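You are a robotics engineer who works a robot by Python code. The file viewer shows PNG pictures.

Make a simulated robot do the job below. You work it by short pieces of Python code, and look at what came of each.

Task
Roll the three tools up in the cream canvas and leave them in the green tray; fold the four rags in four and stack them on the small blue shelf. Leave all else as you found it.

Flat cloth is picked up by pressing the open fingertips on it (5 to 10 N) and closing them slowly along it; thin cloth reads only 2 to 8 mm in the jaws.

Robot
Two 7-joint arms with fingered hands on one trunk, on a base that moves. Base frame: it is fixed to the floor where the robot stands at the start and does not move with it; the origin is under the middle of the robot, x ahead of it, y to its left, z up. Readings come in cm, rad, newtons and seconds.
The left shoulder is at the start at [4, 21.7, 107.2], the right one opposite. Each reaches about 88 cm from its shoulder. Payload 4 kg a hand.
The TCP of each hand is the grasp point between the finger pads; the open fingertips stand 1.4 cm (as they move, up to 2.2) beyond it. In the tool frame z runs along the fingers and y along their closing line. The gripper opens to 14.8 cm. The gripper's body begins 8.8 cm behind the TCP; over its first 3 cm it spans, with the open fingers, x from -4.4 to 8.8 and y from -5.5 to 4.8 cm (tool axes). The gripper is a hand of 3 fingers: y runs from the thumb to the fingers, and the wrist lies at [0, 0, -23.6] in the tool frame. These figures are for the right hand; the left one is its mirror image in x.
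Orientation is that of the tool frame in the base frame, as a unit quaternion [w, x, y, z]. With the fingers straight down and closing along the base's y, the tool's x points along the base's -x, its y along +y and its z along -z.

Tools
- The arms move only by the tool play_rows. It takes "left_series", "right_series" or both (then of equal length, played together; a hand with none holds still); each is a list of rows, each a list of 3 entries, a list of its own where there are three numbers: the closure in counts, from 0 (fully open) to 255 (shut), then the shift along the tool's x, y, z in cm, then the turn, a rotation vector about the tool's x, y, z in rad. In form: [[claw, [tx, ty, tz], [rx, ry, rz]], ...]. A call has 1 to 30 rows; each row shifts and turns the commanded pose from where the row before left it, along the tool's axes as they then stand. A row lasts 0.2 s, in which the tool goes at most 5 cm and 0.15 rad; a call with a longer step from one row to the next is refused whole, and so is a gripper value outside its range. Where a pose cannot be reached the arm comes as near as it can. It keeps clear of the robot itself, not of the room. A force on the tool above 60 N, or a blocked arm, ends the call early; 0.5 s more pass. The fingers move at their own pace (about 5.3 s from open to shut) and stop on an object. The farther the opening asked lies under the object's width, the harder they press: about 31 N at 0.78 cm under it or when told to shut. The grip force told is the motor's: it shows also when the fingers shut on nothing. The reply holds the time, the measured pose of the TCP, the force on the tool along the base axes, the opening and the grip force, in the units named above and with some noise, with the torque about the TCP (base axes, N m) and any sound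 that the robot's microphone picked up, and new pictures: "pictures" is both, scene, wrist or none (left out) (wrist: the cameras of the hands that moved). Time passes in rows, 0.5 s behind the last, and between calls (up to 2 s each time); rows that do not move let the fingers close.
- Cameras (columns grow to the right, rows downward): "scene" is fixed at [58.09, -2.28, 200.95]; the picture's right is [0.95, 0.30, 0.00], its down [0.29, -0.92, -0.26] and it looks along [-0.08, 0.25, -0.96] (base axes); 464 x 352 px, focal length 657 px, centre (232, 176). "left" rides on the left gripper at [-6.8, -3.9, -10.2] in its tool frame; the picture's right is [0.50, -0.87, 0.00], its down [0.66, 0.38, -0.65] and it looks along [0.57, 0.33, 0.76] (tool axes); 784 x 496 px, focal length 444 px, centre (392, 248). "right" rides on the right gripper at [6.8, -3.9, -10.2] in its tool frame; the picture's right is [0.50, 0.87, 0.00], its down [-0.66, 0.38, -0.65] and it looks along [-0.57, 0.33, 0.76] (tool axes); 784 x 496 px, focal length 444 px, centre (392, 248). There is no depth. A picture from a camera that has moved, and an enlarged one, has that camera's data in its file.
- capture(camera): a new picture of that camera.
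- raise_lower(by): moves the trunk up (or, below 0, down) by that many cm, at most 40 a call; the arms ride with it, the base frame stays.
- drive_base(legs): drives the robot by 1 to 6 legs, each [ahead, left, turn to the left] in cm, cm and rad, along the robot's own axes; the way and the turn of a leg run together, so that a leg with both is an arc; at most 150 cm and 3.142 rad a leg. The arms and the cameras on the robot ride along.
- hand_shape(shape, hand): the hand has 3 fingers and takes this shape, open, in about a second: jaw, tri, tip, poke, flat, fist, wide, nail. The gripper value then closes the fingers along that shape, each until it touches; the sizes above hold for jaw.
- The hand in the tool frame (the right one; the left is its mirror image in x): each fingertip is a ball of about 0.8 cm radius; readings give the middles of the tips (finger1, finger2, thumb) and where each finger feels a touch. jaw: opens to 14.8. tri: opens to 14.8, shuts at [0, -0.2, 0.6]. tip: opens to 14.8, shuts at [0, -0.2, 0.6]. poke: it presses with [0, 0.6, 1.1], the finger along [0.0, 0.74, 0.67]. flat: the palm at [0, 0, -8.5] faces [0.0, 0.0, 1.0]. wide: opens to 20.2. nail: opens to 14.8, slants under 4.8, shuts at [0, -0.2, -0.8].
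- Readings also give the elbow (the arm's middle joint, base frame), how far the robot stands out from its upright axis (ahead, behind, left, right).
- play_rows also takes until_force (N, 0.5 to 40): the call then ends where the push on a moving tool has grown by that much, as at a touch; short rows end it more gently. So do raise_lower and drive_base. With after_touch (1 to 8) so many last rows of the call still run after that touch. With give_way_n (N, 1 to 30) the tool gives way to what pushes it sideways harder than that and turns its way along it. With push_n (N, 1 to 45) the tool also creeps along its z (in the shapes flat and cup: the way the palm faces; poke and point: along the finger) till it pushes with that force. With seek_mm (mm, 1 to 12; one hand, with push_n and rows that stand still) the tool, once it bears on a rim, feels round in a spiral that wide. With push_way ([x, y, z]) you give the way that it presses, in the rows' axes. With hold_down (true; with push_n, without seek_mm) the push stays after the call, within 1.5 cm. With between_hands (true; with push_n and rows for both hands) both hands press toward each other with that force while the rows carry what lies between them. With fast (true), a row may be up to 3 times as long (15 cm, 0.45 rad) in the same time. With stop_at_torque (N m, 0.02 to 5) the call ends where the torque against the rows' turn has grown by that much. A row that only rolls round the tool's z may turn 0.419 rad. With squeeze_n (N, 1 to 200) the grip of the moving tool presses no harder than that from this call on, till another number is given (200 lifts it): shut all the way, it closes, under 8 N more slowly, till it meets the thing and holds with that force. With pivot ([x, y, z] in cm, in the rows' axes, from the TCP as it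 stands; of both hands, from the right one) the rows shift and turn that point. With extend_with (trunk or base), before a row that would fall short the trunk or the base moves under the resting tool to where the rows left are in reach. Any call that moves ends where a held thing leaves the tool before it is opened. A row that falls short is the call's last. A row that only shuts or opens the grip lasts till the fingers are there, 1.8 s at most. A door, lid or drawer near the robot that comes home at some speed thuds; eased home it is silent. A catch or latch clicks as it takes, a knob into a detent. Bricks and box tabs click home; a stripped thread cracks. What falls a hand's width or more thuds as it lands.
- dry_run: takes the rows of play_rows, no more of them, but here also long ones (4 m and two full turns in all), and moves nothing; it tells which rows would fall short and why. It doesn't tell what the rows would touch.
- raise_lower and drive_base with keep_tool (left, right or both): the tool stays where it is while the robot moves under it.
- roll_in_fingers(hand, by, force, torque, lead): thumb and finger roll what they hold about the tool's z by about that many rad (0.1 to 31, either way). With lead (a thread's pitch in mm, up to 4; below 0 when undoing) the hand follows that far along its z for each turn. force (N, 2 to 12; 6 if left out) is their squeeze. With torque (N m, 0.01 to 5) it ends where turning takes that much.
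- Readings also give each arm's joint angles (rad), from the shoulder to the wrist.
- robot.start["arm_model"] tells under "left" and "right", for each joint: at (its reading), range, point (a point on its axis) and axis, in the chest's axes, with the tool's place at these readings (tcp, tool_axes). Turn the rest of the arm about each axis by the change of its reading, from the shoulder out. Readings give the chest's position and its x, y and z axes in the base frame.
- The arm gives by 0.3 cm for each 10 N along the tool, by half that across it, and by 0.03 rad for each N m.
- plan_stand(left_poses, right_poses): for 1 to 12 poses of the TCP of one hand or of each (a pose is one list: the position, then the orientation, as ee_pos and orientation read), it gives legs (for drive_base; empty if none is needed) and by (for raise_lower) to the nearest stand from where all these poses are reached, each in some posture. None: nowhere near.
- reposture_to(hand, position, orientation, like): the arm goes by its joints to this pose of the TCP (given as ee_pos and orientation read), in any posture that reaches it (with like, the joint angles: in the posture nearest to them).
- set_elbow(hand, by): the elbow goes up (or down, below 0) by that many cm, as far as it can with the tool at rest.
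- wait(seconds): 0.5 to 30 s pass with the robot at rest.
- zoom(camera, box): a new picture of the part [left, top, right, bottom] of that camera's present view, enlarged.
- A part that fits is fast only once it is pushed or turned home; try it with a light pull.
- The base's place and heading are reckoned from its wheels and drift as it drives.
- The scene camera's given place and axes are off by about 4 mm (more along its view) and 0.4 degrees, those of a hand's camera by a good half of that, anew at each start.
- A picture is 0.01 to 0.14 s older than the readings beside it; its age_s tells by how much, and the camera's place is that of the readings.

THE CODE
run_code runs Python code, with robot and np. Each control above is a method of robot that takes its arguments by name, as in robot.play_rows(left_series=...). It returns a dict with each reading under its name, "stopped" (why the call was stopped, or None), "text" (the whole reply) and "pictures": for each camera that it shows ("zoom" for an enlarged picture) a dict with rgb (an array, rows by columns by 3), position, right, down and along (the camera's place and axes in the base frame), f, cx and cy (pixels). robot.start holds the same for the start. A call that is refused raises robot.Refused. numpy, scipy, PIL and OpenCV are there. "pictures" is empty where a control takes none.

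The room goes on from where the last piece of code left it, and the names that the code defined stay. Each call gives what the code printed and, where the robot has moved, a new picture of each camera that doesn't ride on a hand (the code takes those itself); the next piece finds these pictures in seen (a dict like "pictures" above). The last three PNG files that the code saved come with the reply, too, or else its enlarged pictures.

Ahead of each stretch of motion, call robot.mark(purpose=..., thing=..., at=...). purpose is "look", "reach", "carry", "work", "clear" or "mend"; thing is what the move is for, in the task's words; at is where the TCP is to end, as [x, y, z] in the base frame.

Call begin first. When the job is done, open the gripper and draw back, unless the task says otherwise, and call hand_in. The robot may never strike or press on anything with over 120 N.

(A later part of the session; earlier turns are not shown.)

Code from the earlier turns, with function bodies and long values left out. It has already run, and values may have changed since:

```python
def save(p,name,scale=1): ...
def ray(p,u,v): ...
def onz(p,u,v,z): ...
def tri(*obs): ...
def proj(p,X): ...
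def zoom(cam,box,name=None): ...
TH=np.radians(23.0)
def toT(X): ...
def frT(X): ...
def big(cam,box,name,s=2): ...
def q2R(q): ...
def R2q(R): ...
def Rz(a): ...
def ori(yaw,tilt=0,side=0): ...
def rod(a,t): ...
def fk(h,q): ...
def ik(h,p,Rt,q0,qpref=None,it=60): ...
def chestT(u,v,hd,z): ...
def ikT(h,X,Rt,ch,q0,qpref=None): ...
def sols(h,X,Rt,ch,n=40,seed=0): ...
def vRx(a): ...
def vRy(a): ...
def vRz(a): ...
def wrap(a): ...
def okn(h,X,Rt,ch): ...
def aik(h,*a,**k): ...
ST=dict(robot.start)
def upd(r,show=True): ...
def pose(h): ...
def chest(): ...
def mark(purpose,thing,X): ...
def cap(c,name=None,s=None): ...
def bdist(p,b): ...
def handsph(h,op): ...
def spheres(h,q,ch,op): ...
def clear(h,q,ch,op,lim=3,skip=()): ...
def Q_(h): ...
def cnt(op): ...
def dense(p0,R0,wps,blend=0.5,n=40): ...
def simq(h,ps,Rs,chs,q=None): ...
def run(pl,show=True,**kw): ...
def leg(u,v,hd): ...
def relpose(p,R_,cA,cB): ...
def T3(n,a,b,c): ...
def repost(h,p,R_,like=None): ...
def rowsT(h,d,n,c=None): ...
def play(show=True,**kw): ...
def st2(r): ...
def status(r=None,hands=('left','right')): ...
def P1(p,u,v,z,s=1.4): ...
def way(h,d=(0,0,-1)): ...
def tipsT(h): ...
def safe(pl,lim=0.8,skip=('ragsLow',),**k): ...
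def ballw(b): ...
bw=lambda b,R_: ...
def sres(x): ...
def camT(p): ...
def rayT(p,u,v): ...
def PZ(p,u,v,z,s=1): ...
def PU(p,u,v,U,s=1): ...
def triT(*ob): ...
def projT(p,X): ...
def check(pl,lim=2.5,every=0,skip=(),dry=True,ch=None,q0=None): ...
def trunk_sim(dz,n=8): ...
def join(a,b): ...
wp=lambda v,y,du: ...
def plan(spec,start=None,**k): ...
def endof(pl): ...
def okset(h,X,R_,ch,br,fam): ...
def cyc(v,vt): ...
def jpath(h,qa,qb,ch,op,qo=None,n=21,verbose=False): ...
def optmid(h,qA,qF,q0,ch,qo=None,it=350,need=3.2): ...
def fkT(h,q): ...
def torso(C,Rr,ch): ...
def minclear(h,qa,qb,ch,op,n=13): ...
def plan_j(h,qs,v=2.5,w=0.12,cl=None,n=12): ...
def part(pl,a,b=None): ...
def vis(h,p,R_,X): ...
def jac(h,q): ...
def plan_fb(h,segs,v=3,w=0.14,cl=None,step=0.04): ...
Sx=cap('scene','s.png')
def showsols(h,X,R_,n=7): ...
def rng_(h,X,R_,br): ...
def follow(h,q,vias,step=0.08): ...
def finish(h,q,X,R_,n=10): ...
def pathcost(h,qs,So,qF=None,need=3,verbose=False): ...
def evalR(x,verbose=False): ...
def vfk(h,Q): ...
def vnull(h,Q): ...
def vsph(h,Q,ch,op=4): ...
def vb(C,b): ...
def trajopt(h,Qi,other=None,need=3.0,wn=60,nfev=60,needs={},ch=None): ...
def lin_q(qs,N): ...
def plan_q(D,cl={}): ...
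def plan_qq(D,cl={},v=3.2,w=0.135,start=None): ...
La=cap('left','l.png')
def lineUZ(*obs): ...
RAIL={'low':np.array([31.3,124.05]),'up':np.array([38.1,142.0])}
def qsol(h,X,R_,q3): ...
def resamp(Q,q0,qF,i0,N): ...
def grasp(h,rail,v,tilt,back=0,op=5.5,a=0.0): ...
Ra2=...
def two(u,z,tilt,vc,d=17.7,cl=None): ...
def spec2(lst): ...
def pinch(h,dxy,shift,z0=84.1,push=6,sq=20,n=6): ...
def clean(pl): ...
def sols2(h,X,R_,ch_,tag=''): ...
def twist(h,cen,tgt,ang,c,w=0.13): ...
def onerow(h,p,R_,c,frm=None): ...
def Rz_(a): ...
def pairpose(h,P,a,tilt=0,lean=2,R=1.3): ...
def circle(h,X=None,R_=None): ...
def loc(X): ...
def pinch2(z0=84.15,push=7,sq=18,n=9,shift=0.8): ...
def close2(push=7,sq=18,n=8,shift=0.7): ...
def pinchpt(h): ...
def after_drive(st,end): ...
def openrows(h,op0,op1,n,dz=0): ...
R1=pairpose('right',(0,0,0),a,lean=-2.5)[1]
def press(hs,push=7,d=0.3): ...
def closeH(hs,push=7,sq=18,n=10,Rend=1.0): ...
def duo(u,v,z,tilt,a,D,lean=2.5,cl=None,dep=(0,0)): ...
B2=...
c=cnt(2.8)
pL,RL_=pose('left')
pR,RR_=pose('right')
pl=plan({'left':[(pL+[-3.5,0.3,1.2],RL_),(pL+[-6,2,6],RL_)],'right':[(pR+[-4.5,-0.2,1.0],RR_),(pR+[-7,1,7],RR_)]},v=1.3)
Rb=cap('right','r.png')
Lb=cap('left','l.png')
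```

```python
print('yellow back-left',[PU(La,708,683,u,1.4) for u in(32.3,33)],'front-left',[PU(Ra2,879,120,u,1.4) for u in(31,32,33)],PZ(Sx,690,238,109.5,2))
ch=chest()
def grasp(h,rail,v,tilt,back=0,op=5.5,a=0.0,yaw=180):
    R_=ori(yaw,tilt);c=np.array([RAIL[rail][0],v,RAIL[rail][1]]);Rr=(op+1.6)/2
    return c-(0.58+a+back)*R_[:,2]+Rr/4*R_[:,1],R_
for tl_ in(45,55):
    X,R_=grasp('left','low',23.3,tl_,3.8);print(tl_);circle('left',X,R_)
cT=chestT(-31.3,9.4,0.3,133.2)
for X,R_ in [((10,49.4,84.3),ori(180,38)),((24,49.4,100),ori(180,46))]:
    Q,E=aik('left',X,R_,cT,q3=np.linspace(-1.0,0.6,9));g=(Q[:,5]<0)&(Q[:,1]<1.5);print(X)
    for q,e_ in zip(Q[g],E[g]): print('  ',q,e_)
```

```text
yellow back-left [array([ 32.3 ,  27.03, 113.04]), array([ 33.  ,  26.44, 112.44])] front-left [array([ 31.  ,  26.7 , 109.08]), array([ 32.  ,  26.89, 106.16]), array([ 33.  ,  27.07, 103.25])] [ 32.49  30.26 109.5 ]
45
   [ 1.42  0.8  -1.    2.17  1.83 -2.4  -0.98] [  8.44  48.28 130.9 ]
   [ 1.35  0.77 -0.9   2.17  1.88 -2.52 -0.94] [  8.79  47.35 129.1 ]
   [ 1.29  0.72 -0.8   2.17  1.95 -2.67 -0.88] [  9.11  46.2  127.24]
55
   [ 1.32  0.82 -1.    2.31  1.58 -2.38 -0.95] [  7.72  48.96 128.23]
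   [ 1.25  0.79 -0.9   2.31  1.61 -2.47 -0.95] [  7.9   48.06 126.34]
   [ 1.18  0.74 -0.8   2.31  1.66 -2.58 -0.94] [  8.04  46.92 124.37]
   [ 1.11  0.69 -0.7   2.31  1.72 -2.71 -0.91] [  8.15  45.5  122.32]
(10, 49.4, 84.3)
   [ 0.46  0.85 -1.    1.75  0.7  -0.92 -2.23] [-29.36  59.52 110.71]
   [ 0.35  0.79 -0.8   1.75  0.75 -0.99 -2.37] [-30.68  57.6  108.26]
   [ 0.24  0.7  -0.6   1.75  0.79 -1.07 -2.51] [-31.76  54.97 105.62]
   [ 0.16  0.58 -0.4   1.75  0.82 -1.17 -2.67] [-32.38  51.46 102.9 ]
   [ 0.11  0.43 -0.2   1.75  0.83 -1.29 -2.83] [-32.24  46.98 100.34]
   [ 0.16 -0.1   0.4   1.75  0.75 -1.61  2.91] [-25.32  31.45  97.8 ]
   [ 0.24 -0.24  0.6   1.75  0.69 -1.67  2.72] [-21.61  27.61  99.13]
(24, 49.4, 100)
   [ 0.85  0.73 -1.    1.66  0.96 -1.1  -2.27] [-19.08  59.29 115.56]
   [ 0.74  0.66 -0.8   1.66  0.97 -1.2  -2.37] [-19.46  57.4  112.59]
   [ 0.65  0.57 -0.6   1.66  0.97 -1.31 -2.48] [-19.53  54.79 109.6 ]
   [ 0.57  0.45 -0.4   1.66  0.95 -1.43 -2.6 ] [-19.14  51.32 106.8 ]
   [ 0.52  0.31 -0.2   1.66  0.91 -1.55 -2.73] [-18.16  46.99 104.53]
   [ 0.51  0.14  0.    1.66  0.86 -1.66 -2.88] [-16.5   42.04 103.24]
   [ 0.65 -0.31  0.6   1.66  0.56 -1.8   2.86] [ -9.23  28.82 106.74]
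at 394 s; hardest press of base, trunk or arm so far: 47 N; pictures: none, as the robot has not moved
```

```python
def two(u,v,z,tilt,phi,d=17.5,cl=None,yaw=180):
    o={};M=Rz_(phi);R_=M@ori(yaw,tilt)
    for h,s in(('left',1),('right',-1)): o[h]=(np.array([u,v,z])+M@np.array([0,s*d/2,0])-0.58*R_[:,2]+0.5*R_[:,1],R_,cl)
    return o
def qs_(h,X,R_,q3,c):
    Q,E=aik(h,X,R_,c);g=(Q[:,5]<0)&(Q[:,1]<1.5)&(Q[:,0]<2.6);Q=Q[g];i=np.abs(Q[:,2]-q3).argmin();return Q[i]
def summ(tag,sims):
    for h,sm in sims.items():
        Q=np.array([s[0] for s in sm]);E=np.array([s[2] for s in sm]);print('   ',tag,h,'qmin',Q.min(0).round(1),'qmax',Q.max(0).round(1),'elb v max',E[:,1].max().round(1),'at',E[E[:,1].argmax()].round(0))
for hd in(0.3,):
  cT=chestT(-31.3,9.4,hd,133.2)
  for q3 in(-0.6,-0.35,-0.1):
    g={'left':grasp('left','low',23.3,50,1.2,op=0.4),'right':grasp('right','low',5.7,50,1.2,op=0.4)}
    q0={'left':qs_('left',*g['left'],q3,cT),'right':qs_('right',*g['right'],-1.6,cT)};print('=====',hd,q0)
    s0={h:(*g[h],255) for h in g}
    A=plan(spec2([two(24,16,126,56,2),two(18,19,124,62,8),two(19,33,110,54,22),two(23.5,48,100,46,32),two(18,44.5,92.3,42,32),two(13,41.5,86.3,40,32),two(9,39,83.9,38,32)]),v=3,w=0.1,start=s0)
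    sA=check(A,every=0,dry=False,ch=cT,q0=q0,skip=('ragsLow','railLow'));summ('A',sA)
```

```text
===== 0.3 {'left': array([ 1.08, -0.1 , -0.6 ,  1.7 ,  1.06, -2.27, -1.83]), 'right': array([ 1.78,  0.71, -1.6 ,  2.11,  1.58, -2.06, -0.81])}
left 26 rows; end q [ 0.16  0.61 -0.76  1.99  0.44 -1.62 -1.51] elb [-33.19  51.54 102.97] maxerr 0.0 close: {'handle': ('elbow', -6.7, 19), 'wallL': ('elbow', 0.1, 18)}
right 26 rows; end q [ 1.06  0.07 -1.96  1.54  0.71 -1.4  -1.04] elb [  8.33  -0.67 114.38] maxerr 0.0 close: {}
arm-arm (6.0, 'wrist', 'wrist', 10)
    A left qmin [ 0.2 -0.1 -0.8  1.7  0.4 -2.8 -1.8] qmax [ 1.1  0.6 -0.5  2.4  1.2 -1.6 -1.5] elb v max 54.6 at [-23.  55. 108.]
    A right qmin [ 1.1 -0.  -2.   1.3  0.7 -2.4 -1.3] qmax [ 1.9  0.7 -1.6  2.5  1.7 -1.2 -0.1] elb v max 3.7 at [ 11.   4. 123.]
===== 0.3 {'left': array([ 0.97, -0.31, -0.35,  1.7 ,  0.82, -2.33, -2.1 ]), 'right': array([ 1.78,  0.71, -1.6 ,  2.11,  1.58, -2.06, -0.81])}
left 26 rows; end q [-0.03  0.35 -0.37  1.99  0.34 -1.58 -1.93] elb [-35.91  42.44  98.53] maxerr 0.0 close: {'handle': ('elbow', 1.3, 19)}
right 26 rows; end q [ 1.06  0.07 -1.96  1.54  0.71 -1.4  -1.04] elb [  8.33  -0.67 114.38] maxerr 0.0 close: {}
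arm-arm (6.0, 'wrist', 'wrist', 10)
    A left qmin [-0.  -0.4 -0.4  1.7  0.3 -2.6 -2.1] qmax [ 1.   0.3 -0.3  2.4  0.8 -1.6 -1.9] elb v max 46.4 at [-23.  46. 102.]
    A right qmin [ 1.1 -0.  -2.   1.3  0.7 -2.4 -1.3] qmax [ 1.9  0.7 -1.6  2.5  1.7 -1.2 -0.1] elb v max 3.7 at [ 11.   4. 123.]
===== 0.3 {'left': array([ 0.96, -0.36, -0.3 ,  1.7 ,  0.76, -2.32, -2.17]), 'right': array([ 1.78,  0.71, -1.6 ,  2.11,  1.58, -2.06, -0.81])}
left 26 rows; end q [-0.04  0.33 -0.36  1.99  0.34 -1.58 -1.95] elb [-35.95  42.05  98.4 ] maxerr 0.02 close: {'handle': ('elbow', 1.7, 18)}
right 26 rows; end q [ 1.06  0.07 -1.96  1.54  0.71 -1.4  -1.04] elb [  8.33  -0.67 114.38] maxerr 0.0 close: {}
arm-arm (6.0, 'wrist', 'wrist', 10)
    A left qmin [-0.  -0.4 -0.4  1.7  0.3 -2.6 -2.2] qmax [ 1.   0.3 -0.3  2.4  0.8 -1.6 -2. ] elb v max 46.0 at [-23.  46. 102.]
    A right qmin [ 1.1 -0.  -2.   1.3  0.7 -2.4 -1.3] qmax [ 1.9  0.7 -1.6  2.5  1.7 -1.2 -0.1] elb v max 3.7 at [ 11.   4. 123.]
at 394 s; hardest press of base, trunk or arm so far: 47 N; pictures: none, as the robot has not moved
```

```python
cT=chestT(-31.3,9.4,0.3,133.2)
gI={'left':grasp('left','low',23.2,50,3.8,op=5),'right':grasp('right','low',5.7,50,3.8,op=5)}
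gI={h:(g[0]+[-3.2,0,-0.5],g[1]) for h,g in gI.items()}
qI={'left':qs_('left',*gI['left'],-0.5,cT),'right':qs_('right',*gI['right'],-1.55,cT)};print(qI)
N=20
QL=lin_q([Q_('left'),qI['left']],N);QR=lin_q([Q_('right'),qI['right']],N)
for w in(15,80): QL=trajopt('left',QL,wn=w,nfev=40)
oL=vsph('left',QL,ch)
for w in(15,80): QR=trajopt('right',QR,other=oL[:2],wn=w,nfev=40)
oR=vsph('right',QR,ch)
for i in range(0,N+1,2): print(i,QL[i],oL[2][i].round(0),oL[3][i][:,2].round(1),'|',QR[i],oR[2][i].round(0),oR[3][i][:,2].round(1))
```

```text
{'left': array([ 0.98, -0.18, -0.5 ,  1.93,  1.28, -2.72, -1.6 ]), 'right': array([ 1.79,  0.69, -1.55,  2.29,  1.8 , -2.31, -0.52])}
left cost 8.9 null 0.18666666666666665 len 23.099999999999998 rot 2.156 pen [0.  0.  0.  0.  0.  0.  0.  0.  0.  0.  0.  0.  0.2 0.2]
left cost 9.2 null 0.007625 len 23.45 rot 2.212 pen [0.  0.  0.  0.  0.  0.  0.  0.  0.  0.  0.  0.  0.2 0.2]
right cost 3.0 null 0.08133333333333333 len 20.3 rot 0.9660000000000002 pen [0. 0. 0. 0. 0. 0. 0. 0. 0. 0. 0. 0. 0. 0. 0.]
right cost 3.0 null 0.004125 len 20.3 rot 0.9660000000000002 pen [0. 0. 0. 0. 0. 0. 0. 0. 0. 0. 0. 0. 0. 0. 0.]
0 [ 0.62 -0.22 -0.74  1.79  0.74 -2.55  0.29] [ 20.  -5. 105.] [ 0.6 -0.  -0.8] | [ 1.32  0.8  -1.53  2.02  1.16 -1.39 -2.09] [ 21. -19. 106.] [ 0.6  0.  -0.8]
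2 [ 0.71 -0.15 -0.72  1.82  0.91 -2.54  0.1 ] [ 22.  -5. 108.] [ 0.6 -0.1 -0.8] | [ 1.33  0.8  -1.52  2.09  1.13 -1.49 -1.92] [ 21. -19. 108.] [ 0.7 -0.  -0.8]
4 [ 0.75 -0.14 -0.67  1.88  1.08 -2.64 -0.05] [ 22.  -4. 111.] [ 0.6 -0.2 -0.8] | [ 1.34  0.79 -1.51  2.14  1.12 -1.59 -1.74] [ 21. -19. 110.] [ 0.7 -0.1 -0.7]
6 [ 0.8  -0.12 -0.61  1.92  1.26 -2.7  -0.19] [ 23.  -4. 113.] [ 0.6 -0.3 -0.8] | [ 1.35  0.79 -1.5   2.19  1.13 -1.71 -1.58] [ 20. -19. 111.] [ 0.7 -0.1 -0.7]
8 [ 0.85 -0.07 -0.57  1.95  1.43 -2.71 -0.35] [ 23.  -3. 116.] [ 0.5 -0.3 -0.8] | [ 1.38  0.77 -1.49  2.23  1.17 -1.83 -1.41] [ 20. -19. 113.] [ 0.7 -0.1 -0.7]
10 [ 0.91 -0.03 -0.53  1.95  1.58 -2.71 -0.53] [ 23.  -3. 118.] [ 0.5 -0.4 -0.8] | [ 1.41  0.76 -1.49  2.26  1.23 -1.95 -1.24] [ 19. -20. 115.] [ 0.7 -0.2 -0.6]
12 [ 0.94 -0.01 -0.48  1.95  1.66 -2.71 -0.75] [ 23.  -3. 120.] [ 0.5 -0.4 -0.8] | [ 1.46  0.74 -1.48  2.29  1.32 -2.06 -1.08] [ 19. -20. 117.] [ 0.7 -0.2 -0.6]
14 [ 0.95 -0.04 -0.41  1.94  1.68 -2.71 -1.02] [ 24.  -2. 121.] [ 0.5 -0.5 -0.7] | [ 1.52  0.73 -1.49  2.3   1.42 -2.15 -0.92] [ 18. -20. 119.] [ 0.7 -0.3 -0.6]
16 [ 0.94 -0.09 -0.35  1.94  1.6  -2.71 -1.32] [ 25.  -3. 123.] [ 0.5 -0.5 -0.7] | [ 1.6   0.72 -1.5   2.31  1.54 -2.23 -0.77] [ 18. -20. 121.] [ 0.7 -0.3 -0.6]
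18 [ 0.94 -0.14 -0.37  1.94  1.41 -2.65 -1.58] [ 25.  -4. 124.] [ 0.6 -0.5 -0.7] | [ 1.69  0.71 -1.52  2.3   1.67 -2.28 -0.63] [ 17. -21. 123.] [ 0.7 -0.3 -0.6]
20 [ 0.98 -0.18 -0.5   1.93  1.28 -2.72 -1.6 ] [ 25.  -5. 125.] [ 0.7 -0.4 -0.6] | [ 1.79  0.69 -1.55  2.29  1.8  -2.31 -0.52] [ 17. -21. 126.] [ 0.7 -0.4 -0.6]
at 394 s; hardest press of base, trunk or arm so far: 47 N; pictures: none, as the robot has not moved
```

```python
pl=plan_qq({'left':QL[:11],'right':QR[:11]},{'left':cnt(5),'right':cnt(5)},v=2.6)
mark('reach','yellow rag',(30.5,14.5,124.5))
if safe(pl,dry=False): r=run(pl)
Rb=cap('right','r.png');Lb=cap('left','l.png');RS1=Rb
```

```text
left 10 rows; end q [ 0.92 -0.02 -0.55  1.95  1.57 -2.7  -0.53] elb [  6.44  21.49 113.12] maxerr 0.01 close: {}
right 10 rows; end q [ 1.41  0.76 -1.49  2.26  1.23 -1.95 -1.24] elb [ -8.34 -40.91 128.92] maxerr 0.02 close: {}
arm-arm (3.7, 'wrist', 'wrist', 0)
SAFE
  * hardest press of base, trunk or arm so far 47 N
  * stops so far 1
L p [ 23.06  -2.94 117.82] z [ 0.49 -0.4  -0.77] y [-0.84 -0.46 -0.3 ] open 4.8 grip 0.0 F [-0.68 -0.58  3.  ] elb [  9.  26. 116.] q [ 1.03  0.13 -0.73  1.97  1.56 -2.45 -0.5 ]
R p [ 19.4  -19.54 114.99] z [ 0.74 -0.19 -0.65] y [-0.67 -0.08 -0.74] open 5.05 grip 0.0 F [ 0.47 -1.72  2.  ] elb [ -8. -41. 129.] q [ 1.42  0.77 -1.49  2.28  1.25 -1.96 -1.23]
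t 397.0 base [-31.33   9.37] -0.191 chest z 133.15
at 397 s; hardest press of base, trunk or arm so far: 47 N; pictures: scene, r.png, l.png
```

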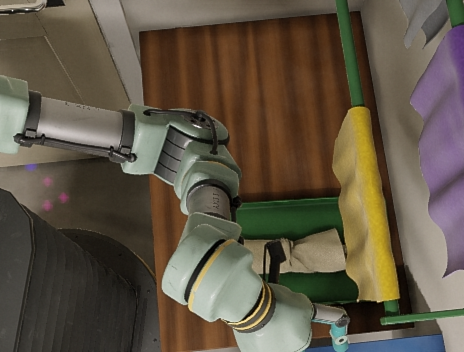

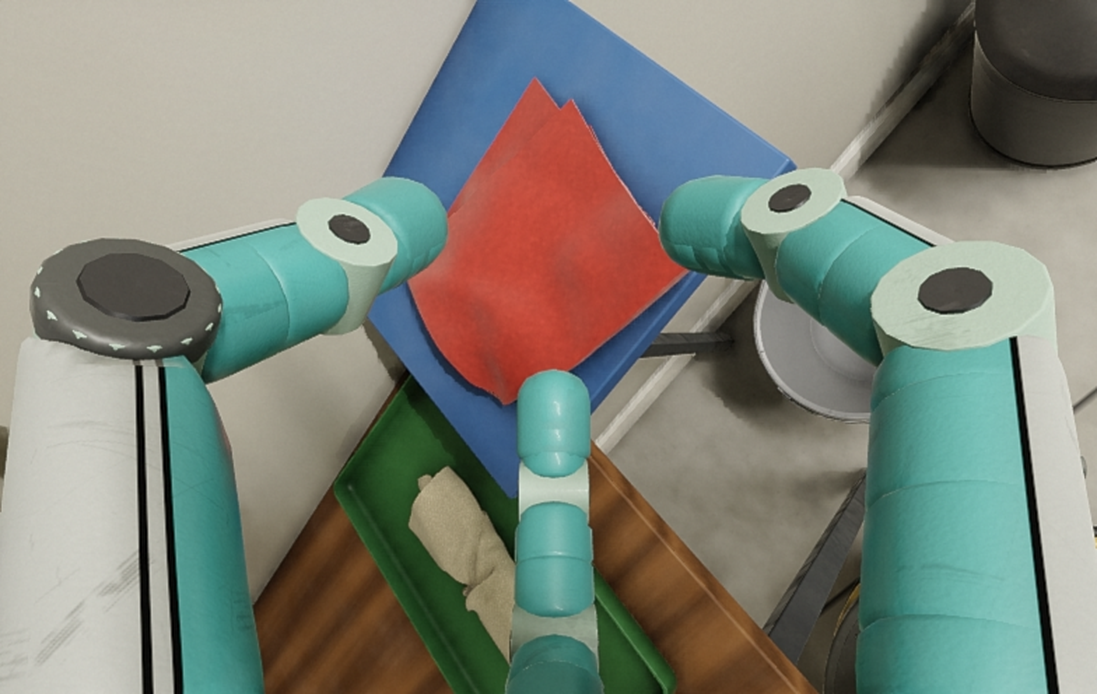

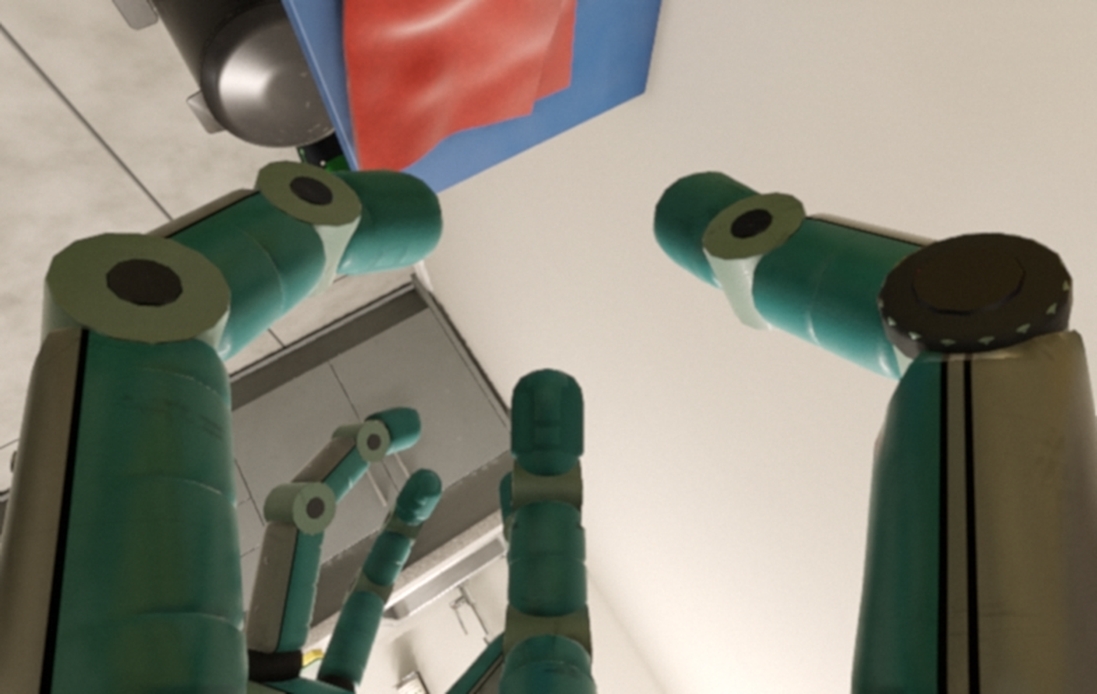

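```python
print([PZ(RS1,px,py,96.1,1.4)[:2].round(1) for px,py in [(535,77),(571,98),(590,127),(688,272),(505,405),(410,282),(448,212)]])
print([PZ(Lb,px,py,96.1,1.4)[:2].round(1) for px,py in [(571,85),(531,114),(360,168)]],triT((RS1,535,77,1.4),(Lb,571,85,1.4)),triT((RS1,571,98,1.4),(Lb,531,114,1.4)))
Z1=zoom('right',[280,40,510,300],'a.png')
cT=chestT(-31.3,9.4,0.3,133.2)
for t in np.linspace(0,1,6):
    c_=chestT(-31.3,9.4,-0.191+0.491*t,133.2);print(round(t,1),[clear(h,Q_(h),c_,5,4) for h in('left','right')],spheres('left',Q_('left'),c_,5)[0][13].round(0))
```

```text
[array([ 38.7, -21.4]), array([ 35.8, -21.7]), array([ 33.7, -21.2]), array([ 24.1, -18.8]), array([27.7, -5.8]), array([38.7, -6.3]), array([ 39. , -11.7])]
[array([ 38.6, -20.6]), array([ 35.5, -21.4]), array([ 23.9, -19.5])] (array([ 39.13, -21.33,  95.46]), [0.06, 0.06]) (array([ 35.75, -21.72,  95.93]), [0.11, 0.11])
0.0 [{}, {}] [  9.  26. 117.]
0.2 [{'ragsLow': ('tip', 2.1), 'railLow': ('tip', 3.7)}, {}] [  7.  30. 117.]
0.4 [{'ragsLow': ('tip', 1.9), 'railLow': ('tip', 3.5)}, {}] [  5.  34. 117.]
0.6 [{'ragsLow': ('tip', 2.2), 'railLow': ('tip', 3.9)}, {'ragsLow': ('tip', 3.9)}] [  2.  37. 117.]
0.8 [{'ragsLow': ('tip', 3.1)}, {'ragsLow': ('tip', -0.0), 'railLow': ('tip', 3.0)}] [ -1.  40. 117.]
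1.0 [{}, {'ragsLow': ('tip', -0.3), 'railLow': ('tip', 2.9)}] [ -4.  43. 117.]
at 397 s; hardest press of base, trunk or arm so far: 47 N; pictures: a.png
```

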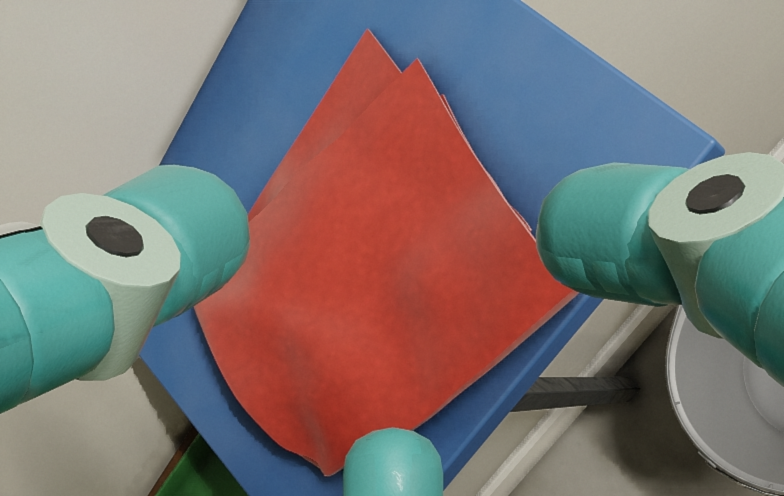

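```python
import inspect, time
S0=big('scene',[130,45,290,205],'s0.png')
Sf=cap('scene','sf.png')
Lc=cap('left','l0.png')
status(ST) if False else None
```

```text
at 397 s; hardest press of base, trunk or arm so far: 47 N; pictures: s0.png, sf.png, l0.png
```

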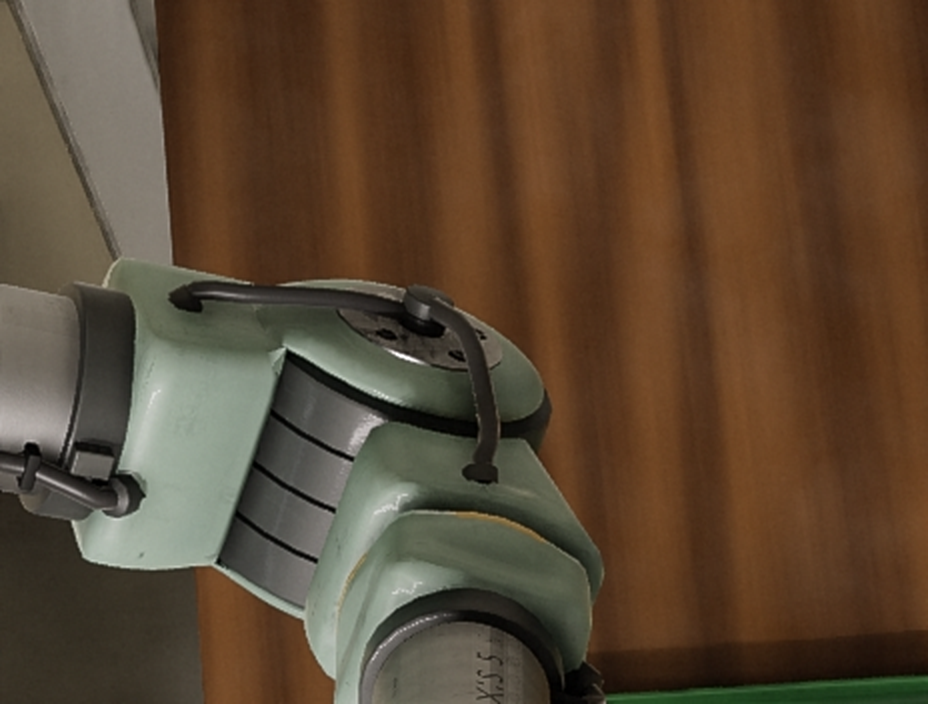

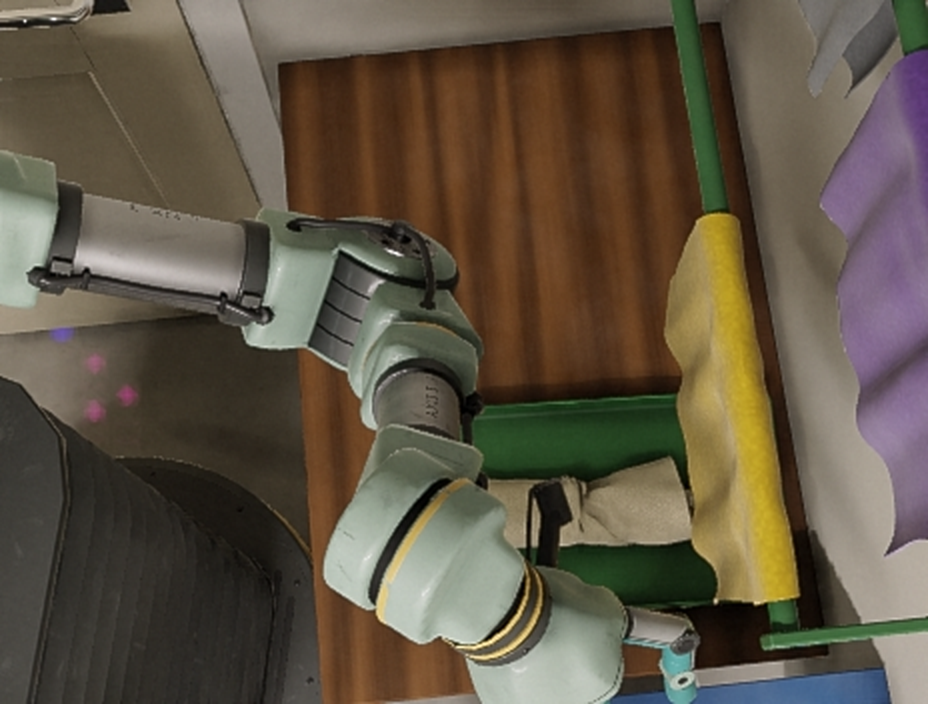

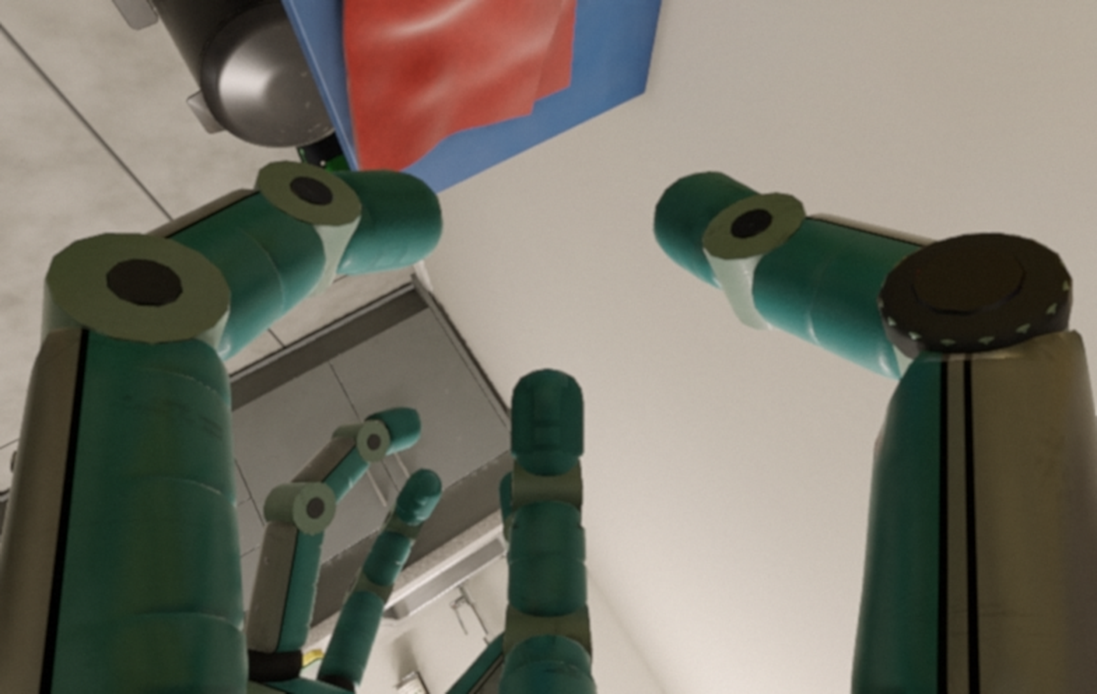

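```python
def before_drive(st,end):
    b=ST['robot x, y, heading'];b0=toT([b[0],b[1],0]);b0[2]=0;M=Rz_(np.degrees(st[2]-(b[2]-TH)));b1=np.array([st[0],st[1],0])
    return {h:(b0+M.T@(p-b1),M.T@R_,c) for h,(p,R_,c) in end.items()}
stT=(-31.3,9.4,0.3)
for tilt in (35,45,52):
    E={'left':(*grasp('left','low',23.2,tilt,back=8,op=4,a=0.2),cnt(4.8)),'right':(*grasp('right','low',5.7,tilt,back=8,op=4,a=0.2),cnt(4.8))}
    B=before_drive(stT,E)
    pl=plan({h:[B[h]] for h in B})
    print('tilt',tilt,len(pl['left']['rows']),{h:B[h][0].round(1) for h in B})
    sims=check(pl,dry=False);summ('',sims)
    for h in sims: print(h,sims[h][-1][0].round(2),sims[h][-1][2].round(0))
```

```text
tilt 35 9 {'left': array([ 25.6,  -5.4, 130.8]), 'right': array([ 17.3, -20.9, 130.8])}
left 9 rows; end q [ 1.44  0.01 -0.77  1.6   1.93 -2.69 -1.2 ] elb [ 12.53  21.   130.7 ] maxerr 0.02 close: {}
right 9 rows; end q [ 1.95  0.68 -1.49  1.99  2.11 -2.18 -0.83] elb [ -7.88 -38.43 144.54] maxerr 0.0 close: {}
arm-arm (6.1, 'wrist', 'wrist', 9)
     left qmin [ 1.   0.  -0.8  1.6  1.5 -2.7 -1.2] qmax [ 1.4  0.1 -0.7  2.   1.9 -2.4 -0.5] elb v max 25.9 at [  9.  26. 116.]
     right qmin [ 1.4  0.7 -1.5  2.   1.2 -2.2 -1.2] qmax [ 1.9  0.8 -1.5  2.3  2.1 -1.9 -0.8] elb v max -38.4 at [ -8. -38. 145.]
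left [ 1.44  0.01 -0.77  1.6   1.93 -2.69 -1.2 ] [ 13.  21. 131.]
right [ 1.95  0.68 -1.49  1.99  2.11 -2.18 -0.83] [ -8. -38. 145.]
tilt 45 9 {'left': array([ 24.6,  -4.9, 129.7]), 'right': array([ 16.4, -20.4, 129.7])}
left 9 rows; end q [ 1.32  0.05 -0.77  1.84  1.73 -2.64 -1.22] elb [ 12.26  22.34 126.43] maxerr 0.01 close: {}
right 9 rows; end q [ 1.92  0.68 -1.52  2.19  1.97 -2.24 -0.63] elb [ -7.69 -38.67 143.55] maxerr 0.02 close: {}
arm-arm (6.1, 'wrist', 'wrist', 9)
     left qmin [ 1.   0.  -0.8  1.8  1.5 -2.6 -1.2] qmax [ 1.3  0.1 -0.7  2.   1.7 -2.4 -0.5] elb v max 25.9 at [  9.  26. 116.]
     right qmin [ 1.4  0.7 -1.5  2.2  1.2 -2.2 -1.2] qmax [ 1.9  0.8 -1.5  2.3  2.  -1.9 -0.6] elb v max -38.7 at [ -8. -39. 144.]
left [ 1.32  0.05 -0.77  1.84  1.73 -2.64 -1.22] [ 12.  22. 126.]
right [ 1.92  0.68 -1.52  2.19  1.97 -2.24 -0.63] [ -8. -39. 144.]
tilt 52 9 {'left': array([ 24.1,  -4.6, 128.9]), 'right': array([ 15.8, -20.1, 128.9])}
left 9 rows; end q [ 1.24  0.07 -0.79  1.97  1.53 -2.56 -1.28] elb [ 11.7   23.23 123.37] maxerr 0.01 close: {}
right 9 rows; end q [ 1.89  0.67 -1.56  2.31  1.88 -2.33 -0.47] elb [ -7.13 -38.46 142.76] maxerr 0.02 close: {}
arm-arm (6.1, 'wrist', 'wrist', 9)
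     left qmin [ 1.   0.1 -0.8  2.   1.5 -2.6 -1.3] qmax [ 1.2  0.1 -0.7  2.   1.6 -2.4 -0.5] elb v max 25.9 at [  9.  26. 116.]
     right qmin [ 1.4  0.7 -1.6  2.3  1.2 -2.3 -1.2] qmax [ 1.9  0.8 -1.5  2.3  1.9 -1.9 -0.5] elb v max -38.5 at [ -7. -38. 143.]
left [ 1.24  0.07 -0.79  1.97  1.53 -2.56 -1.28] [ 12.  23. 123.]
right [ 1.89  0.67 -1.56  2.31  1.88 -2.33 -0.47] [ -7. -38. 143.]
at 397 s; hardest press of base, trunk or arm so far: 47 N; pictures: none, as the robot has not moved
```

```python
am=robot.start['arm_model']
try: print([j['range'] for j in am['left']['joints']])
except Exception as e: print(am['left'])
tilt=45
E={'left':(*grasp('left','low',23.2,tilt,back=8,op=4,a=0.2),cnt(4.8)),'right':(*grasp('right','low',5.7,tilt,back=8,op=4,a=0.2),cnt(4.8))}
G={'left':(*grasp('left','low',23.2,tilt,back=0,op=4,a=0.2),255),'right':(*grasp('right','low',5.7,tilt,back=0,op=4,a=0.2),255)}
def laypath(cen,phi,d=17.5,yaw=180,z0=104):
    f=np.array([np.cos(np.radians(phi)),np.sin(np.radians(phi))]);e=np.array(cen)-7.2*f
    P=lambda s,z,t:two(*(e+s*f),z,t,phi,d,255,yaw)
    return [P(11.5,z0,42),P(12,95,40),P(8,90.5,39),P(4,86.8,38),P(0,84.2,38)]
for q3 in(-0.77,-0.45):
  q0={'left':qs_('left',*G['left'][:2],q3,cT),'right':qs_('right',*G['right'][:2],-1.5,cT)}
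  print(q0)
  for phi in(35,45,55):
    W=[two(17,15,121,45,0,17.5,255),two(15,30,114,44,phi*0.6,17.5,255)]+laypath((17,42),phi)
    pl=plan(spec2(W),start=G);print('q3',q3,'phi',phi)
    sims=check(pl,dry=False,ch=cT,q0=q0,skip=('ragsLow','railLow'));summ('',sims)
```

```text
{'at': [1.65824, -0.1309, 1.19782, 1.69454, 0.43302, 2.51973, 2.10749], 'range': [[-1.15192, 2.96706], [-0.40143, 2.56563], [-2.56563, 2.56563], [0.03491, 2.51327], [-2.86234, 2.86234], [-2.86234, 2.86234], [-3.00197, 3.00197]], 'point': [[3.49, 14.55, 0.11], [3.49, 21.56, 0.12], [14.31, 20.13, 1.12], [39.81, 19.57, 4.58], [42.48, 27.8, 8.19], [41.82, 45.41, 15.01], [41.86, 45.42, 9.51]], 'axis': [[0.0, -1.0, -0.0009], [-0.0921, -0.0009, 0.9958], [-0.9872, 0.1306, -0.0912], [-0.1331, -0.3621, 0.9226], [0.035, -0.932, -0.3608], [-0.447, -0.7451, 0.495], [-0.0085, -0.0019, 1.0]], 'slides': [False, False, False, False, False, False, False], 'tcp': [42.01, 45.45, -8.56], 'tool_axes': [[-1.0, 0.0001, -0.0085], [0.0001, 1.0, 0.0019], [0.0085, 0.0019, -1.0]]}
{'left': array([ 1.2 , -0.02, -0.75,  1.61,  1.24, -2.22, -1.71]), 'right': array([ 1.71,  0.71, -1.5 ,  2.04,  1.65, -2.08, -0.89])}
q3 -0.77 phi 35
left 23 rows; end q [ 0.31  0.61 -0.95  1.95  0.5  -1.73 -1.29] elb [-29.14  52.5  104.07] maxerr 0.0 close: {'wallL': ('elbow', -1.4, 16), 'handle': ('elbow', -6.7, 19)}
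right 23 rows; end q [ 0.9   0.16 -1.68  1.53  0.63 -1.36 -1.38] elb [  6.67  -4.75 110.57] maxerr 0.0 close: {}
arm-arm (5.8, 'wrist', 'wrist', 6)
     left qmin [ 0.3 -0.  -1.1  1.6  0.5 -2.7 -1.7] qmax [ 1.2  0.6 -0.7  2.4  1.8 -1.7 -0.7] elb v max 56.1 at [-21.  56. 110.]
     right qmin [ 0.9  0.  -1.8  1.3  0.6 -2.3 -1.6] qmax [ 1.9  0.7 -1.5  2.4  1.9 -1.3 -0.2] elb v max 0.7 at [ 11.   1. 119.]
q3 -0.77 phi 45
left 23 rows; end q [ 0.47  0.57 -1.19  1.93  0.64 -1.99 -0.85] elb [-24.41  52.33 105.2 ] maxerr 0.0 close: {'wallL': ('elbow', -2.6, 16), 'handle': ('elbow', -6.3, 21)}
right 23 rows; end q [ 0.88  0.22 -1.59  1.49  0.63 -1.15 -1.73] elb [  6.87  -6.99 110.38] maxerr 0.0 close: {}
arm-arm (5.6, 'wrist', 'wrist', 7)
     left qmin [ 0.5 -0.  -1.2  1.6  0.6 -2.7 -1.7] qmax [ 1.2  0.7 -0.7  2.4  1.8 -2.  -0.4] elb v max 57.3 at [-19.  57. 113.]
     right qmin [ 0.9  0.1 -1.7  1.2  0.6 -2.3 -1.9] qmax [ 1.9  0.7 -1.5  2.4  1.9 -1.1 -0.2] elb v max 0.4 at [ 10.   0. 118.]
q3 -0.77 phi 55
left 23 rows; end q [ 0.62  0.49 -1.38  1.87  0.88 -2.22 -0.43] elb [-19.42  50.98 106.44] maxerr 0.0 close: {'wallL': ('elbow', -3.3, 14), 'handle': ('elbow', -4.8, 21)}
right 23 rows; end q [ 0.88  0.25 -1.51  1.4   0.73 -0.96 -2.12] elb [  7.09  -7.97 110.54] maxerr 0.01 close: {}
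arm-arm (5.4, 'wrist', 'wrist', 7)
     left qmin [ 0.6 -0.  -1.5  1.6  0.9 -2.7 -1.7] qmax [ 1.4  0.7 -0.7  2.4  1.9 -2.2 -0.1] elb v max 58.0 at [-13.  58. 120.]
     right qmin [ 0.9  0.  -1.7  1.1  0.7 -2.2 -2.3] qmax [ 1.9  0.7 -1.4  2.4  1.9 -1.  -0.2] elb v max 1.0 at [ 10.   1. 118.]
{'left': array([ 1.06, -0.23, -0.45,  1.61,  1.02, -2.38, -1.93]), 'right': array([ 1.71,  0.71, -1.5 ,  2.04,  1.65, -2.08, -0.89])}
q3 -0.45 phi 35
left 23 rows; end q [-0.    0.23 -0.34  1.95  0.28 -1.63 -1.95] elb [-33.71  38.79  97.5 ] maxerr 15.28 close: {}
right 23 rows; end q [ 0.9   0.16 -1.68  1.53  0.63 -1.36 -1.38] elb [  6.67  -4.75 110.57] maxerr 0.0 close: {}
arm-arm (6.0, 'wrist', 'wrist', 13)
     left qmin [-0.  -0.4 -0.4  1.6  0.3 -2.8 -2.3] qmax [ 1.1  0.2 -0.   2.4  1.1 -1.6 -1.8] elb v max 41.7 at [-23.  42. 100.]
     right qmin [ 0.9  0.  -1.8  1.3  0.6 -2.3 -1.6] qmax [ 1.9  0.7 -1.5  2.4  1.9 -1.3 -0.2] elb v max 0.7 at [ 11.   1. 119.]
q3 -0.45 phi 45
left 23 rows; end q [ 0.03  0.18 -0.45  1.93  0.21 -1.8  -1.65] elb [-31.96  37.37  97.3 ] maxerr 15.23 close: {}
right 23 rows; end q [ 0.88  0.22 -1.59  1.49  0.63 -1.15 -1.73] elb [  6.87  -6.99 110.38] maxerr 0.0 close: {}
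arm-arm (5.9, 'wrist', 'wrist', 13)
     left qmin [ 0.  -0.4 -0.4  1.6  0.2 -2.8 -2.3] qmax [ 1.1  0.2 -0.   2.4  1.1 -1.8 -1.7] elb v max 40.7 at [-22.  41. 100.]
     right qmin [ 0.9  0.1 -1.7  1.2  0.6 -2.3 -1.9] qmax [ 1.9  0.7 -1.5  2.4  1.9 -1.1 -0.2] elb v max 0.4 at [ 10.   0. 118.]
q3 -0.45 phi 55
left 23 rows; end q [ 0.07  0.09 -0.5   1.87  0.15 -1.95 -1.42] elb [-29.73  34.57  97.13] maxerr 15.12 close: {}
right 23 rows; end q [ 0.88  0.25 -1.51  1.4   0.73 -0.96 -2.12] elb [  7.09  -7.97 110.54] maxerr 0.01 close: {}
arm-arm (5.7, 'wrist', 'wrist', 10)
     left qmin [ 0.1 -0.4 -0.5  1.6  0.2 -2.8 -2.3] qmax [ 1.1  0.1 -0.1  2.4  1.1 -2.  -1.4] elb v max 38.4 at [-21.  38. 100.]
     right qmin [ 0.9  0.  -1.7  1.1  0.7 -2.2 -2.3] qmax [ 1.9  0.7 -1.4  2.4  1.9 -1.  -0.2] elb v max 1.0 at [ 10.   1. 118.]
at 397 s; hardest press of base, trunk or arm so far: 47 N; pictures: none, as the robot has not moved
```

```python
print([k for k in ST.keys()])
print([l for l in robot.start['text'].split('\n') if 'trunk' in l.lower() or 'chest' in l.lower()])
print({k:ST[k] for k in ST if 'trunk' in k.lower() or 'lift' in k.lower()})
import io,contextlib
def quiet(f,*a,**k):
    with contextlib.redirect_stdout(io.StringIO()): return f(*a,**k)
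def laypath(cen,phi,d=17.5,yaw=180,t=(30,32,35,38)):
    f=np.array([np.cos(np.radians(phi)),np.sin(np.radians(phi))]);e=np.array(cen)-7.2*f
    P=lambda s,z,t:two(*(e+s*f),z,t,phi,d,255,yaw)
    return [P(12,95.5,t[0]),P(8,90.5,t[1]),P(4,86.8,t[2]),P(0,84.2,t[3])]
for tilt in(35,45):
 G={'left':(*grasp('left','low',23.2,tilt,back=0,op=4,a=0.2),255),'right':(*grasp('right','low',5.7,tilt,back=0,op=4,a=0.2),255)}
 for q3 in(-0.75,-0.6):
  q0={'left':qs_('left',*G['left'][:2],q3,cT),'right':qs_('right',*G['right'][:2],-1.5,cT)}
  for phi in(45,60):
    W=[two(23,15,121,tilt,0,17.5,255),two(21,27,108,32,phi*0.5,17.5,255)]+laypath((17,42),phi)
    pl=plan(spec2(W),start=G);print('tilt',tilt,'q3',q3,'phi',phi,q0['left'])
    sims=check(pl,dry=False,ch=cT,q0=q0,skip=('ragsLow','railLow'));summ('',sims)
```

```text
['stopped', 'text', 'time', 'left_ee_pos', 'left_orientation', 'left_ft_force', 'left_moment', 'left_opening', 'left_finger_force', 'left_shape', 'left_fingertips', 'left_joint angles', 'left_elbow', 'right_ee_pos', 'right_orientation', 'right_ft_force', 'right_moment', 'right_opening', 'right_finger_force', 'right_shape', 'right_fingertips', 'right_joint angles', 'right_elbow', 'trunk travel left (down, up)', 'robot x, y, heading', 'stands out', 'chest position', 'chest axes', 'pictures', 'arm_model', "left joints allow a turn about the tool's z of", 'cut short', "right joints allow a turn about the tool's z of", 'right_touch', 'stopped in row 6 (right hand)', 'left_mean force', 'right_mean force', 'stopped in row 5 (right hand)', 'stopped in row 10 (right hand)', 'stopped in row 4 (right hand)', 'left hand out of reach, approached as far as the arm can', 'the left forearm leant on something, up to 40 N', 'stops so far', 'stopped (left hand)', 'the left forearm leant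 on something, up to 10 N', 'left_touch', 'stopped in row 1 (right hand)', 'the left forearm leant on something, up to 47 N', 'hardest press of base, trunk or arm so far']
['trunk travel left (down, up): [-24.1, 26.4]', 'chest position: [0.51, 0.09, 107.1]', 'chest axes: [[1.0, 0.0, -0.0048], [0.0, 1.0, -0.0009], [0.0048, 0.0009, 1.0]]']
{'trunk travel left (down, up)': [-50.3, 0.2], 'hardest press of base, trunk or arm so far': '47 N'}
tilt 35 q3 -0.75 phi 45 [ 1.31 -0.05 -0.75  1.42  1.46 -2.33 -1.66]
left 20 rows; end q [ 0.37  0.53 -1.03  1.93  0.57 -1.98 -0.98] elb [-26.37  50.38 103.23] maxerr 0.0 close: {'handle': ('elbow', -5.9, 16), 'wallL': ('elbow', 0.1, 15)}
right 20 rows; end q [ 0.88  0.22 -1.58  1.49  0.63 -1.15 -1.74] elb [  6.79  -7.02 110.27] maxerr 0.0 close: {}
arm-arm (5.8, 'wrist', 'wrist', 12)
     left qmin [ 0.4 -0.  -1.   1.4  0.6 -2.6 -1.6] qmax [ 1.3  0.6 -0.8  2.   1.7 -2.  -1. ] elb v max 54.6 at [-19.  55. 109.]
     right qmin [ 0.9  0.  -1.6  1.1  0.6 -2.1 -2.1] qmax [ 1.8  0.7 -1.5  2.2  1.9 -1.2 -0.7] elb v max 2.5 at [ 10.   2. 119.]
tilt 35 q3 -0.75 phi 60 [ 1.31 -0.05 -0.75  1.42  1.46 -2.33 -1.66]
left 21 rows; end q [ 0.54  0.41 -1.24  1.82  0.88 -2.34 -0.41] elb [-20.07  48.03 104.15] maxerr 0.0 close: {'wallL': ('elbow', -0.3, 16), 'handle': ('elbow', -4.6, 18)}
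right 21 rows; end q [ 0.88  0.25 -1.47  1.34  0.83 -0.88 -2.35] elb [  7.16  -7.96 110.62] maxerr 0.01 close: {}
arm-arm (5.5, 'wrist', 'wrist', 5)
     left qmin [ 0.5 -0.  -1.2  1.4  0.9 -2.6 -1.6] qmax [ 1.3  0.6 -0.8  2.   1.8 -2.3 -0.4] elb v max 55.0 at [-17.  55. 111.]
     right qmin [ 0.9 -0.1 -1.6  0.9  0.8 -2.1 -2.6] qmax [ 1.8  0.7 -1.4  2.2  1.9 -0.9 -0.7] elb v max 4.3 at [  9.   4. 119.]
tilt 35 q3 -0.6 phi 45 [ 1.24 -0.13 -0.6   1.42  1.38 -2.46 -1.69]
left 20 rows; end q [ 0.26  0.46 -0.88  1.93  0.49 -1.96 -1.13] elb [-28.22  47.86 101.34] maxerr 0.01 close: {'handle': ('elbow', -3.8, 15)}
right 20 rows; end q [ 0.88  0.22 -1.58  1.49  0.63 -1.15 -1.74] elb [  6.79  -7.02 110.27] maxerr 0.0 close: {}
arm-arm (5.8, 'wrist', 'wrist', 12)
     left qmin [ 0.3 -0.1 -0.9  1.4  0.5 -2.8 -1.7] qmax [ 1.2  0.5 -0.6  2.   1.8 -2.  -0.9] elb v max 51.5 at [-20.  51. 106.]
     right qmin [ 0.9  0.  -1.6  1.1  0.6 -2.1 -2.1] qmax [ 1.8  0.7 -1.5  2.2  1.9 -1.2 -0.7] elb v max 2.5 at [ 10.   2. 119.]
tilt 35 q3 -0.6 phi 60 [ 1.24 -0.13 -0.6   1.42  1.38 -2.46 -1.69]
left 21 rows; end q [ 0.44  0.38 -1.11  1.82  0.78 -2.33 -0.53] elb [-21.91  46.31 102.42] maxerr 0.01 close: {'handle': ('elbow', -4.5, 16), 'wallL': ('elbow', 2.0, 16)}
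right 21 rows; end q [ 0.88  0.25 -1.47  1.34  0.83 -0.88 -2.35] elb [  7.16  -7.96 110.62] maxerr 0.01 close: {}
arm-arm (5.5, 'wrist', 'wrist', 5)
     left qmin [ 0.4 -0.1 -1.1  1.4  0.8 -2.8 -1.7] qmax [ 1.2  0.5 -0.6  2.   1.8 -2.3 -0.5] elb v max 52.7 at [-18.  53. 109.]
     right qmin [ 0.9 -0.1 -1.6  0.9  0.8 -2.1 -2.6] qmax [ 1.8  0.7 -1.4  2.2  1.9 -0.9 -0.7] elb v max 4.3 at [  9.   4. 119.]
tilt 45 q3 -0.75 phi 45 [ 1.2  -0.02 -0.75  1.61  1.24 -2.22 -1.71]
left 20 rows; end q [ 0.31  0.49 -0.95  1.93  0.53 -1.97 -1.06] elb [-27.4   49.08 102.19] maxerr 0.0 close: {'handle': ('elbow', -5.1, 15), 'wallL': ('elbow', 1.7, 15)}
right 20 rows; end q [ 0.87  0.23 -1.56  1.49  0.63 -1.16 -1.75] elb [  6.52  -7.1  109.93] maxerr 0.0 close: {}
arm-arm (5.8, 'wrist', 'wrist', 12)
     left qmin [ 0.3 -0.  -0.9  1.6  0.5 -2.7 -1.7] qmax [ 1.2  0.5 -0.7  2.   1.6 -2.  -1. ] elb v max 53.0 at [-20.  53. 108.]
     right qmin [ 0.9 -0.  -1.6  1.1  0.6 -2.2 -2.1] qmax [ 1.7  0.7 -1.5  2.3  1.7 -1.2 -0.5] elb v max 2.5 at [ 10.   2. 119.]
tilt 45 q3 -0.75 phi 60 [ 1.2  -0.02 -0.75  1.61  1.24 -2.22 -1.71]
left 21 rows; end q [ 0.46  0.38 -1.13  1.82  0.8  -2.34 -0.51] elb [-21.57  46.67 102.73] maxerr 0.0 close: {'handle': ('elbow', -4.5, 16), 'wallL': ('elbow', 1.5, 16)}
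right 21 rows; end q [ 0.87  0.25 -1.46  1.34  0.83 -0.89 -2.36] elb [  7.03  -7.97 110.45] maxerr 0.01 close: {}
arm-arm (5.5, 'wrist', 'wrist', 5)
     left qmin [ 0.5 -0.  -1.1  1.6  0.8 -2.7 -1.7] qmax [ 1.2  0.5 -0.7  2.   1.7 -2.2 -0.5] elb v max 53.2 at [-18.  53. 109.]
     right qmin [ 0.9 -0.1 -1.6  0.9  0.8 -2.2 -2.6] qmax [ 1.7  0.7 -1.4  2.3  1.7 -0.9 -0.5] elb v max 4.3 at [  9.   4. 119.]
tilt 45 q3 -0.6 phi 45 [ 1.12 -0.11 -0.6   1.61  1.15 -2.32 -1.8 ]
left 20 rows; end q [ 0.24  0.45 -0.84  1.93  0.47 -1.95 -1.17] elb [-28.64  47.17 100.91] maxerr 0.02 close: {'handle': ('elbow', -2.9, 15)}
right 20 rows; end q [ 0.87  0.23 -1.56  1.49  0.63 -1.16 -1.75] elb [  6.52  -7.1  109.93] maxerr 0.0 close: {}
arm-arm (5.8, 'wrist', 'wrist', 12)
     left qmin [ 0.2 -0.1 -0.8  1.6  0.5 -2.8 -1.8] qmax [ 1.1  0.5 -0.6  2.   1.7 -2.  -0.9] elb v max 50.6 at [-20.  51. 106.]
     right qmin [ 0.9 -0.  -1.6  1.1  0.6 -2.2 -2.1] qmax [ 1.7  0.7 -1.5  2.3  1.7 -1.2 -0.5] elb v max 2.5 at [ 10.   2. 119.]
tilt 45 q3 -0.6 phi 60 [ 1.12 -0.11 -0.6   1.61  1.15 -2.32 -1.8 ]
left 21 rows; end q [ 0.41  0.36 -1.06  1.82  0.74 -2.33 -0.58] elb [-22.56  45.59 101.82] maxerr 0.02 close: {'handle': ('elbow', -3.9, 16)}
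right 21 rows; end q [ 0.87  0.25 -1.46  1.34  0.83 -0.89 -2.36] elb [  7.03  -7.97 110.45] maxerr 0.01 close: {}
arm-arm (5.5, 'wrist', 'wrist', 5)
     left qmin [ 0.4 -0.1 -1.1  1.6  0.7 -2.8 -1.8] qmax [ 1.1  0.5 -0.6  2.   1.8 -2.3 -0.6] elb v max 51.7 at [-18.  52. 108.]
     right qmin [ 0.9 -0.1 -1.6  0.9  0.8 -2.2 -2.6] qmax [ 1.7  0.7 -1.4  2.3  1.7 -0.9 -0.5] elb v max 4.3 at [  9.   4. 119.]
at 397 s; hardest press of base, trunk or arm so far: 47 N; pictures: none, as the robot has not moved
```

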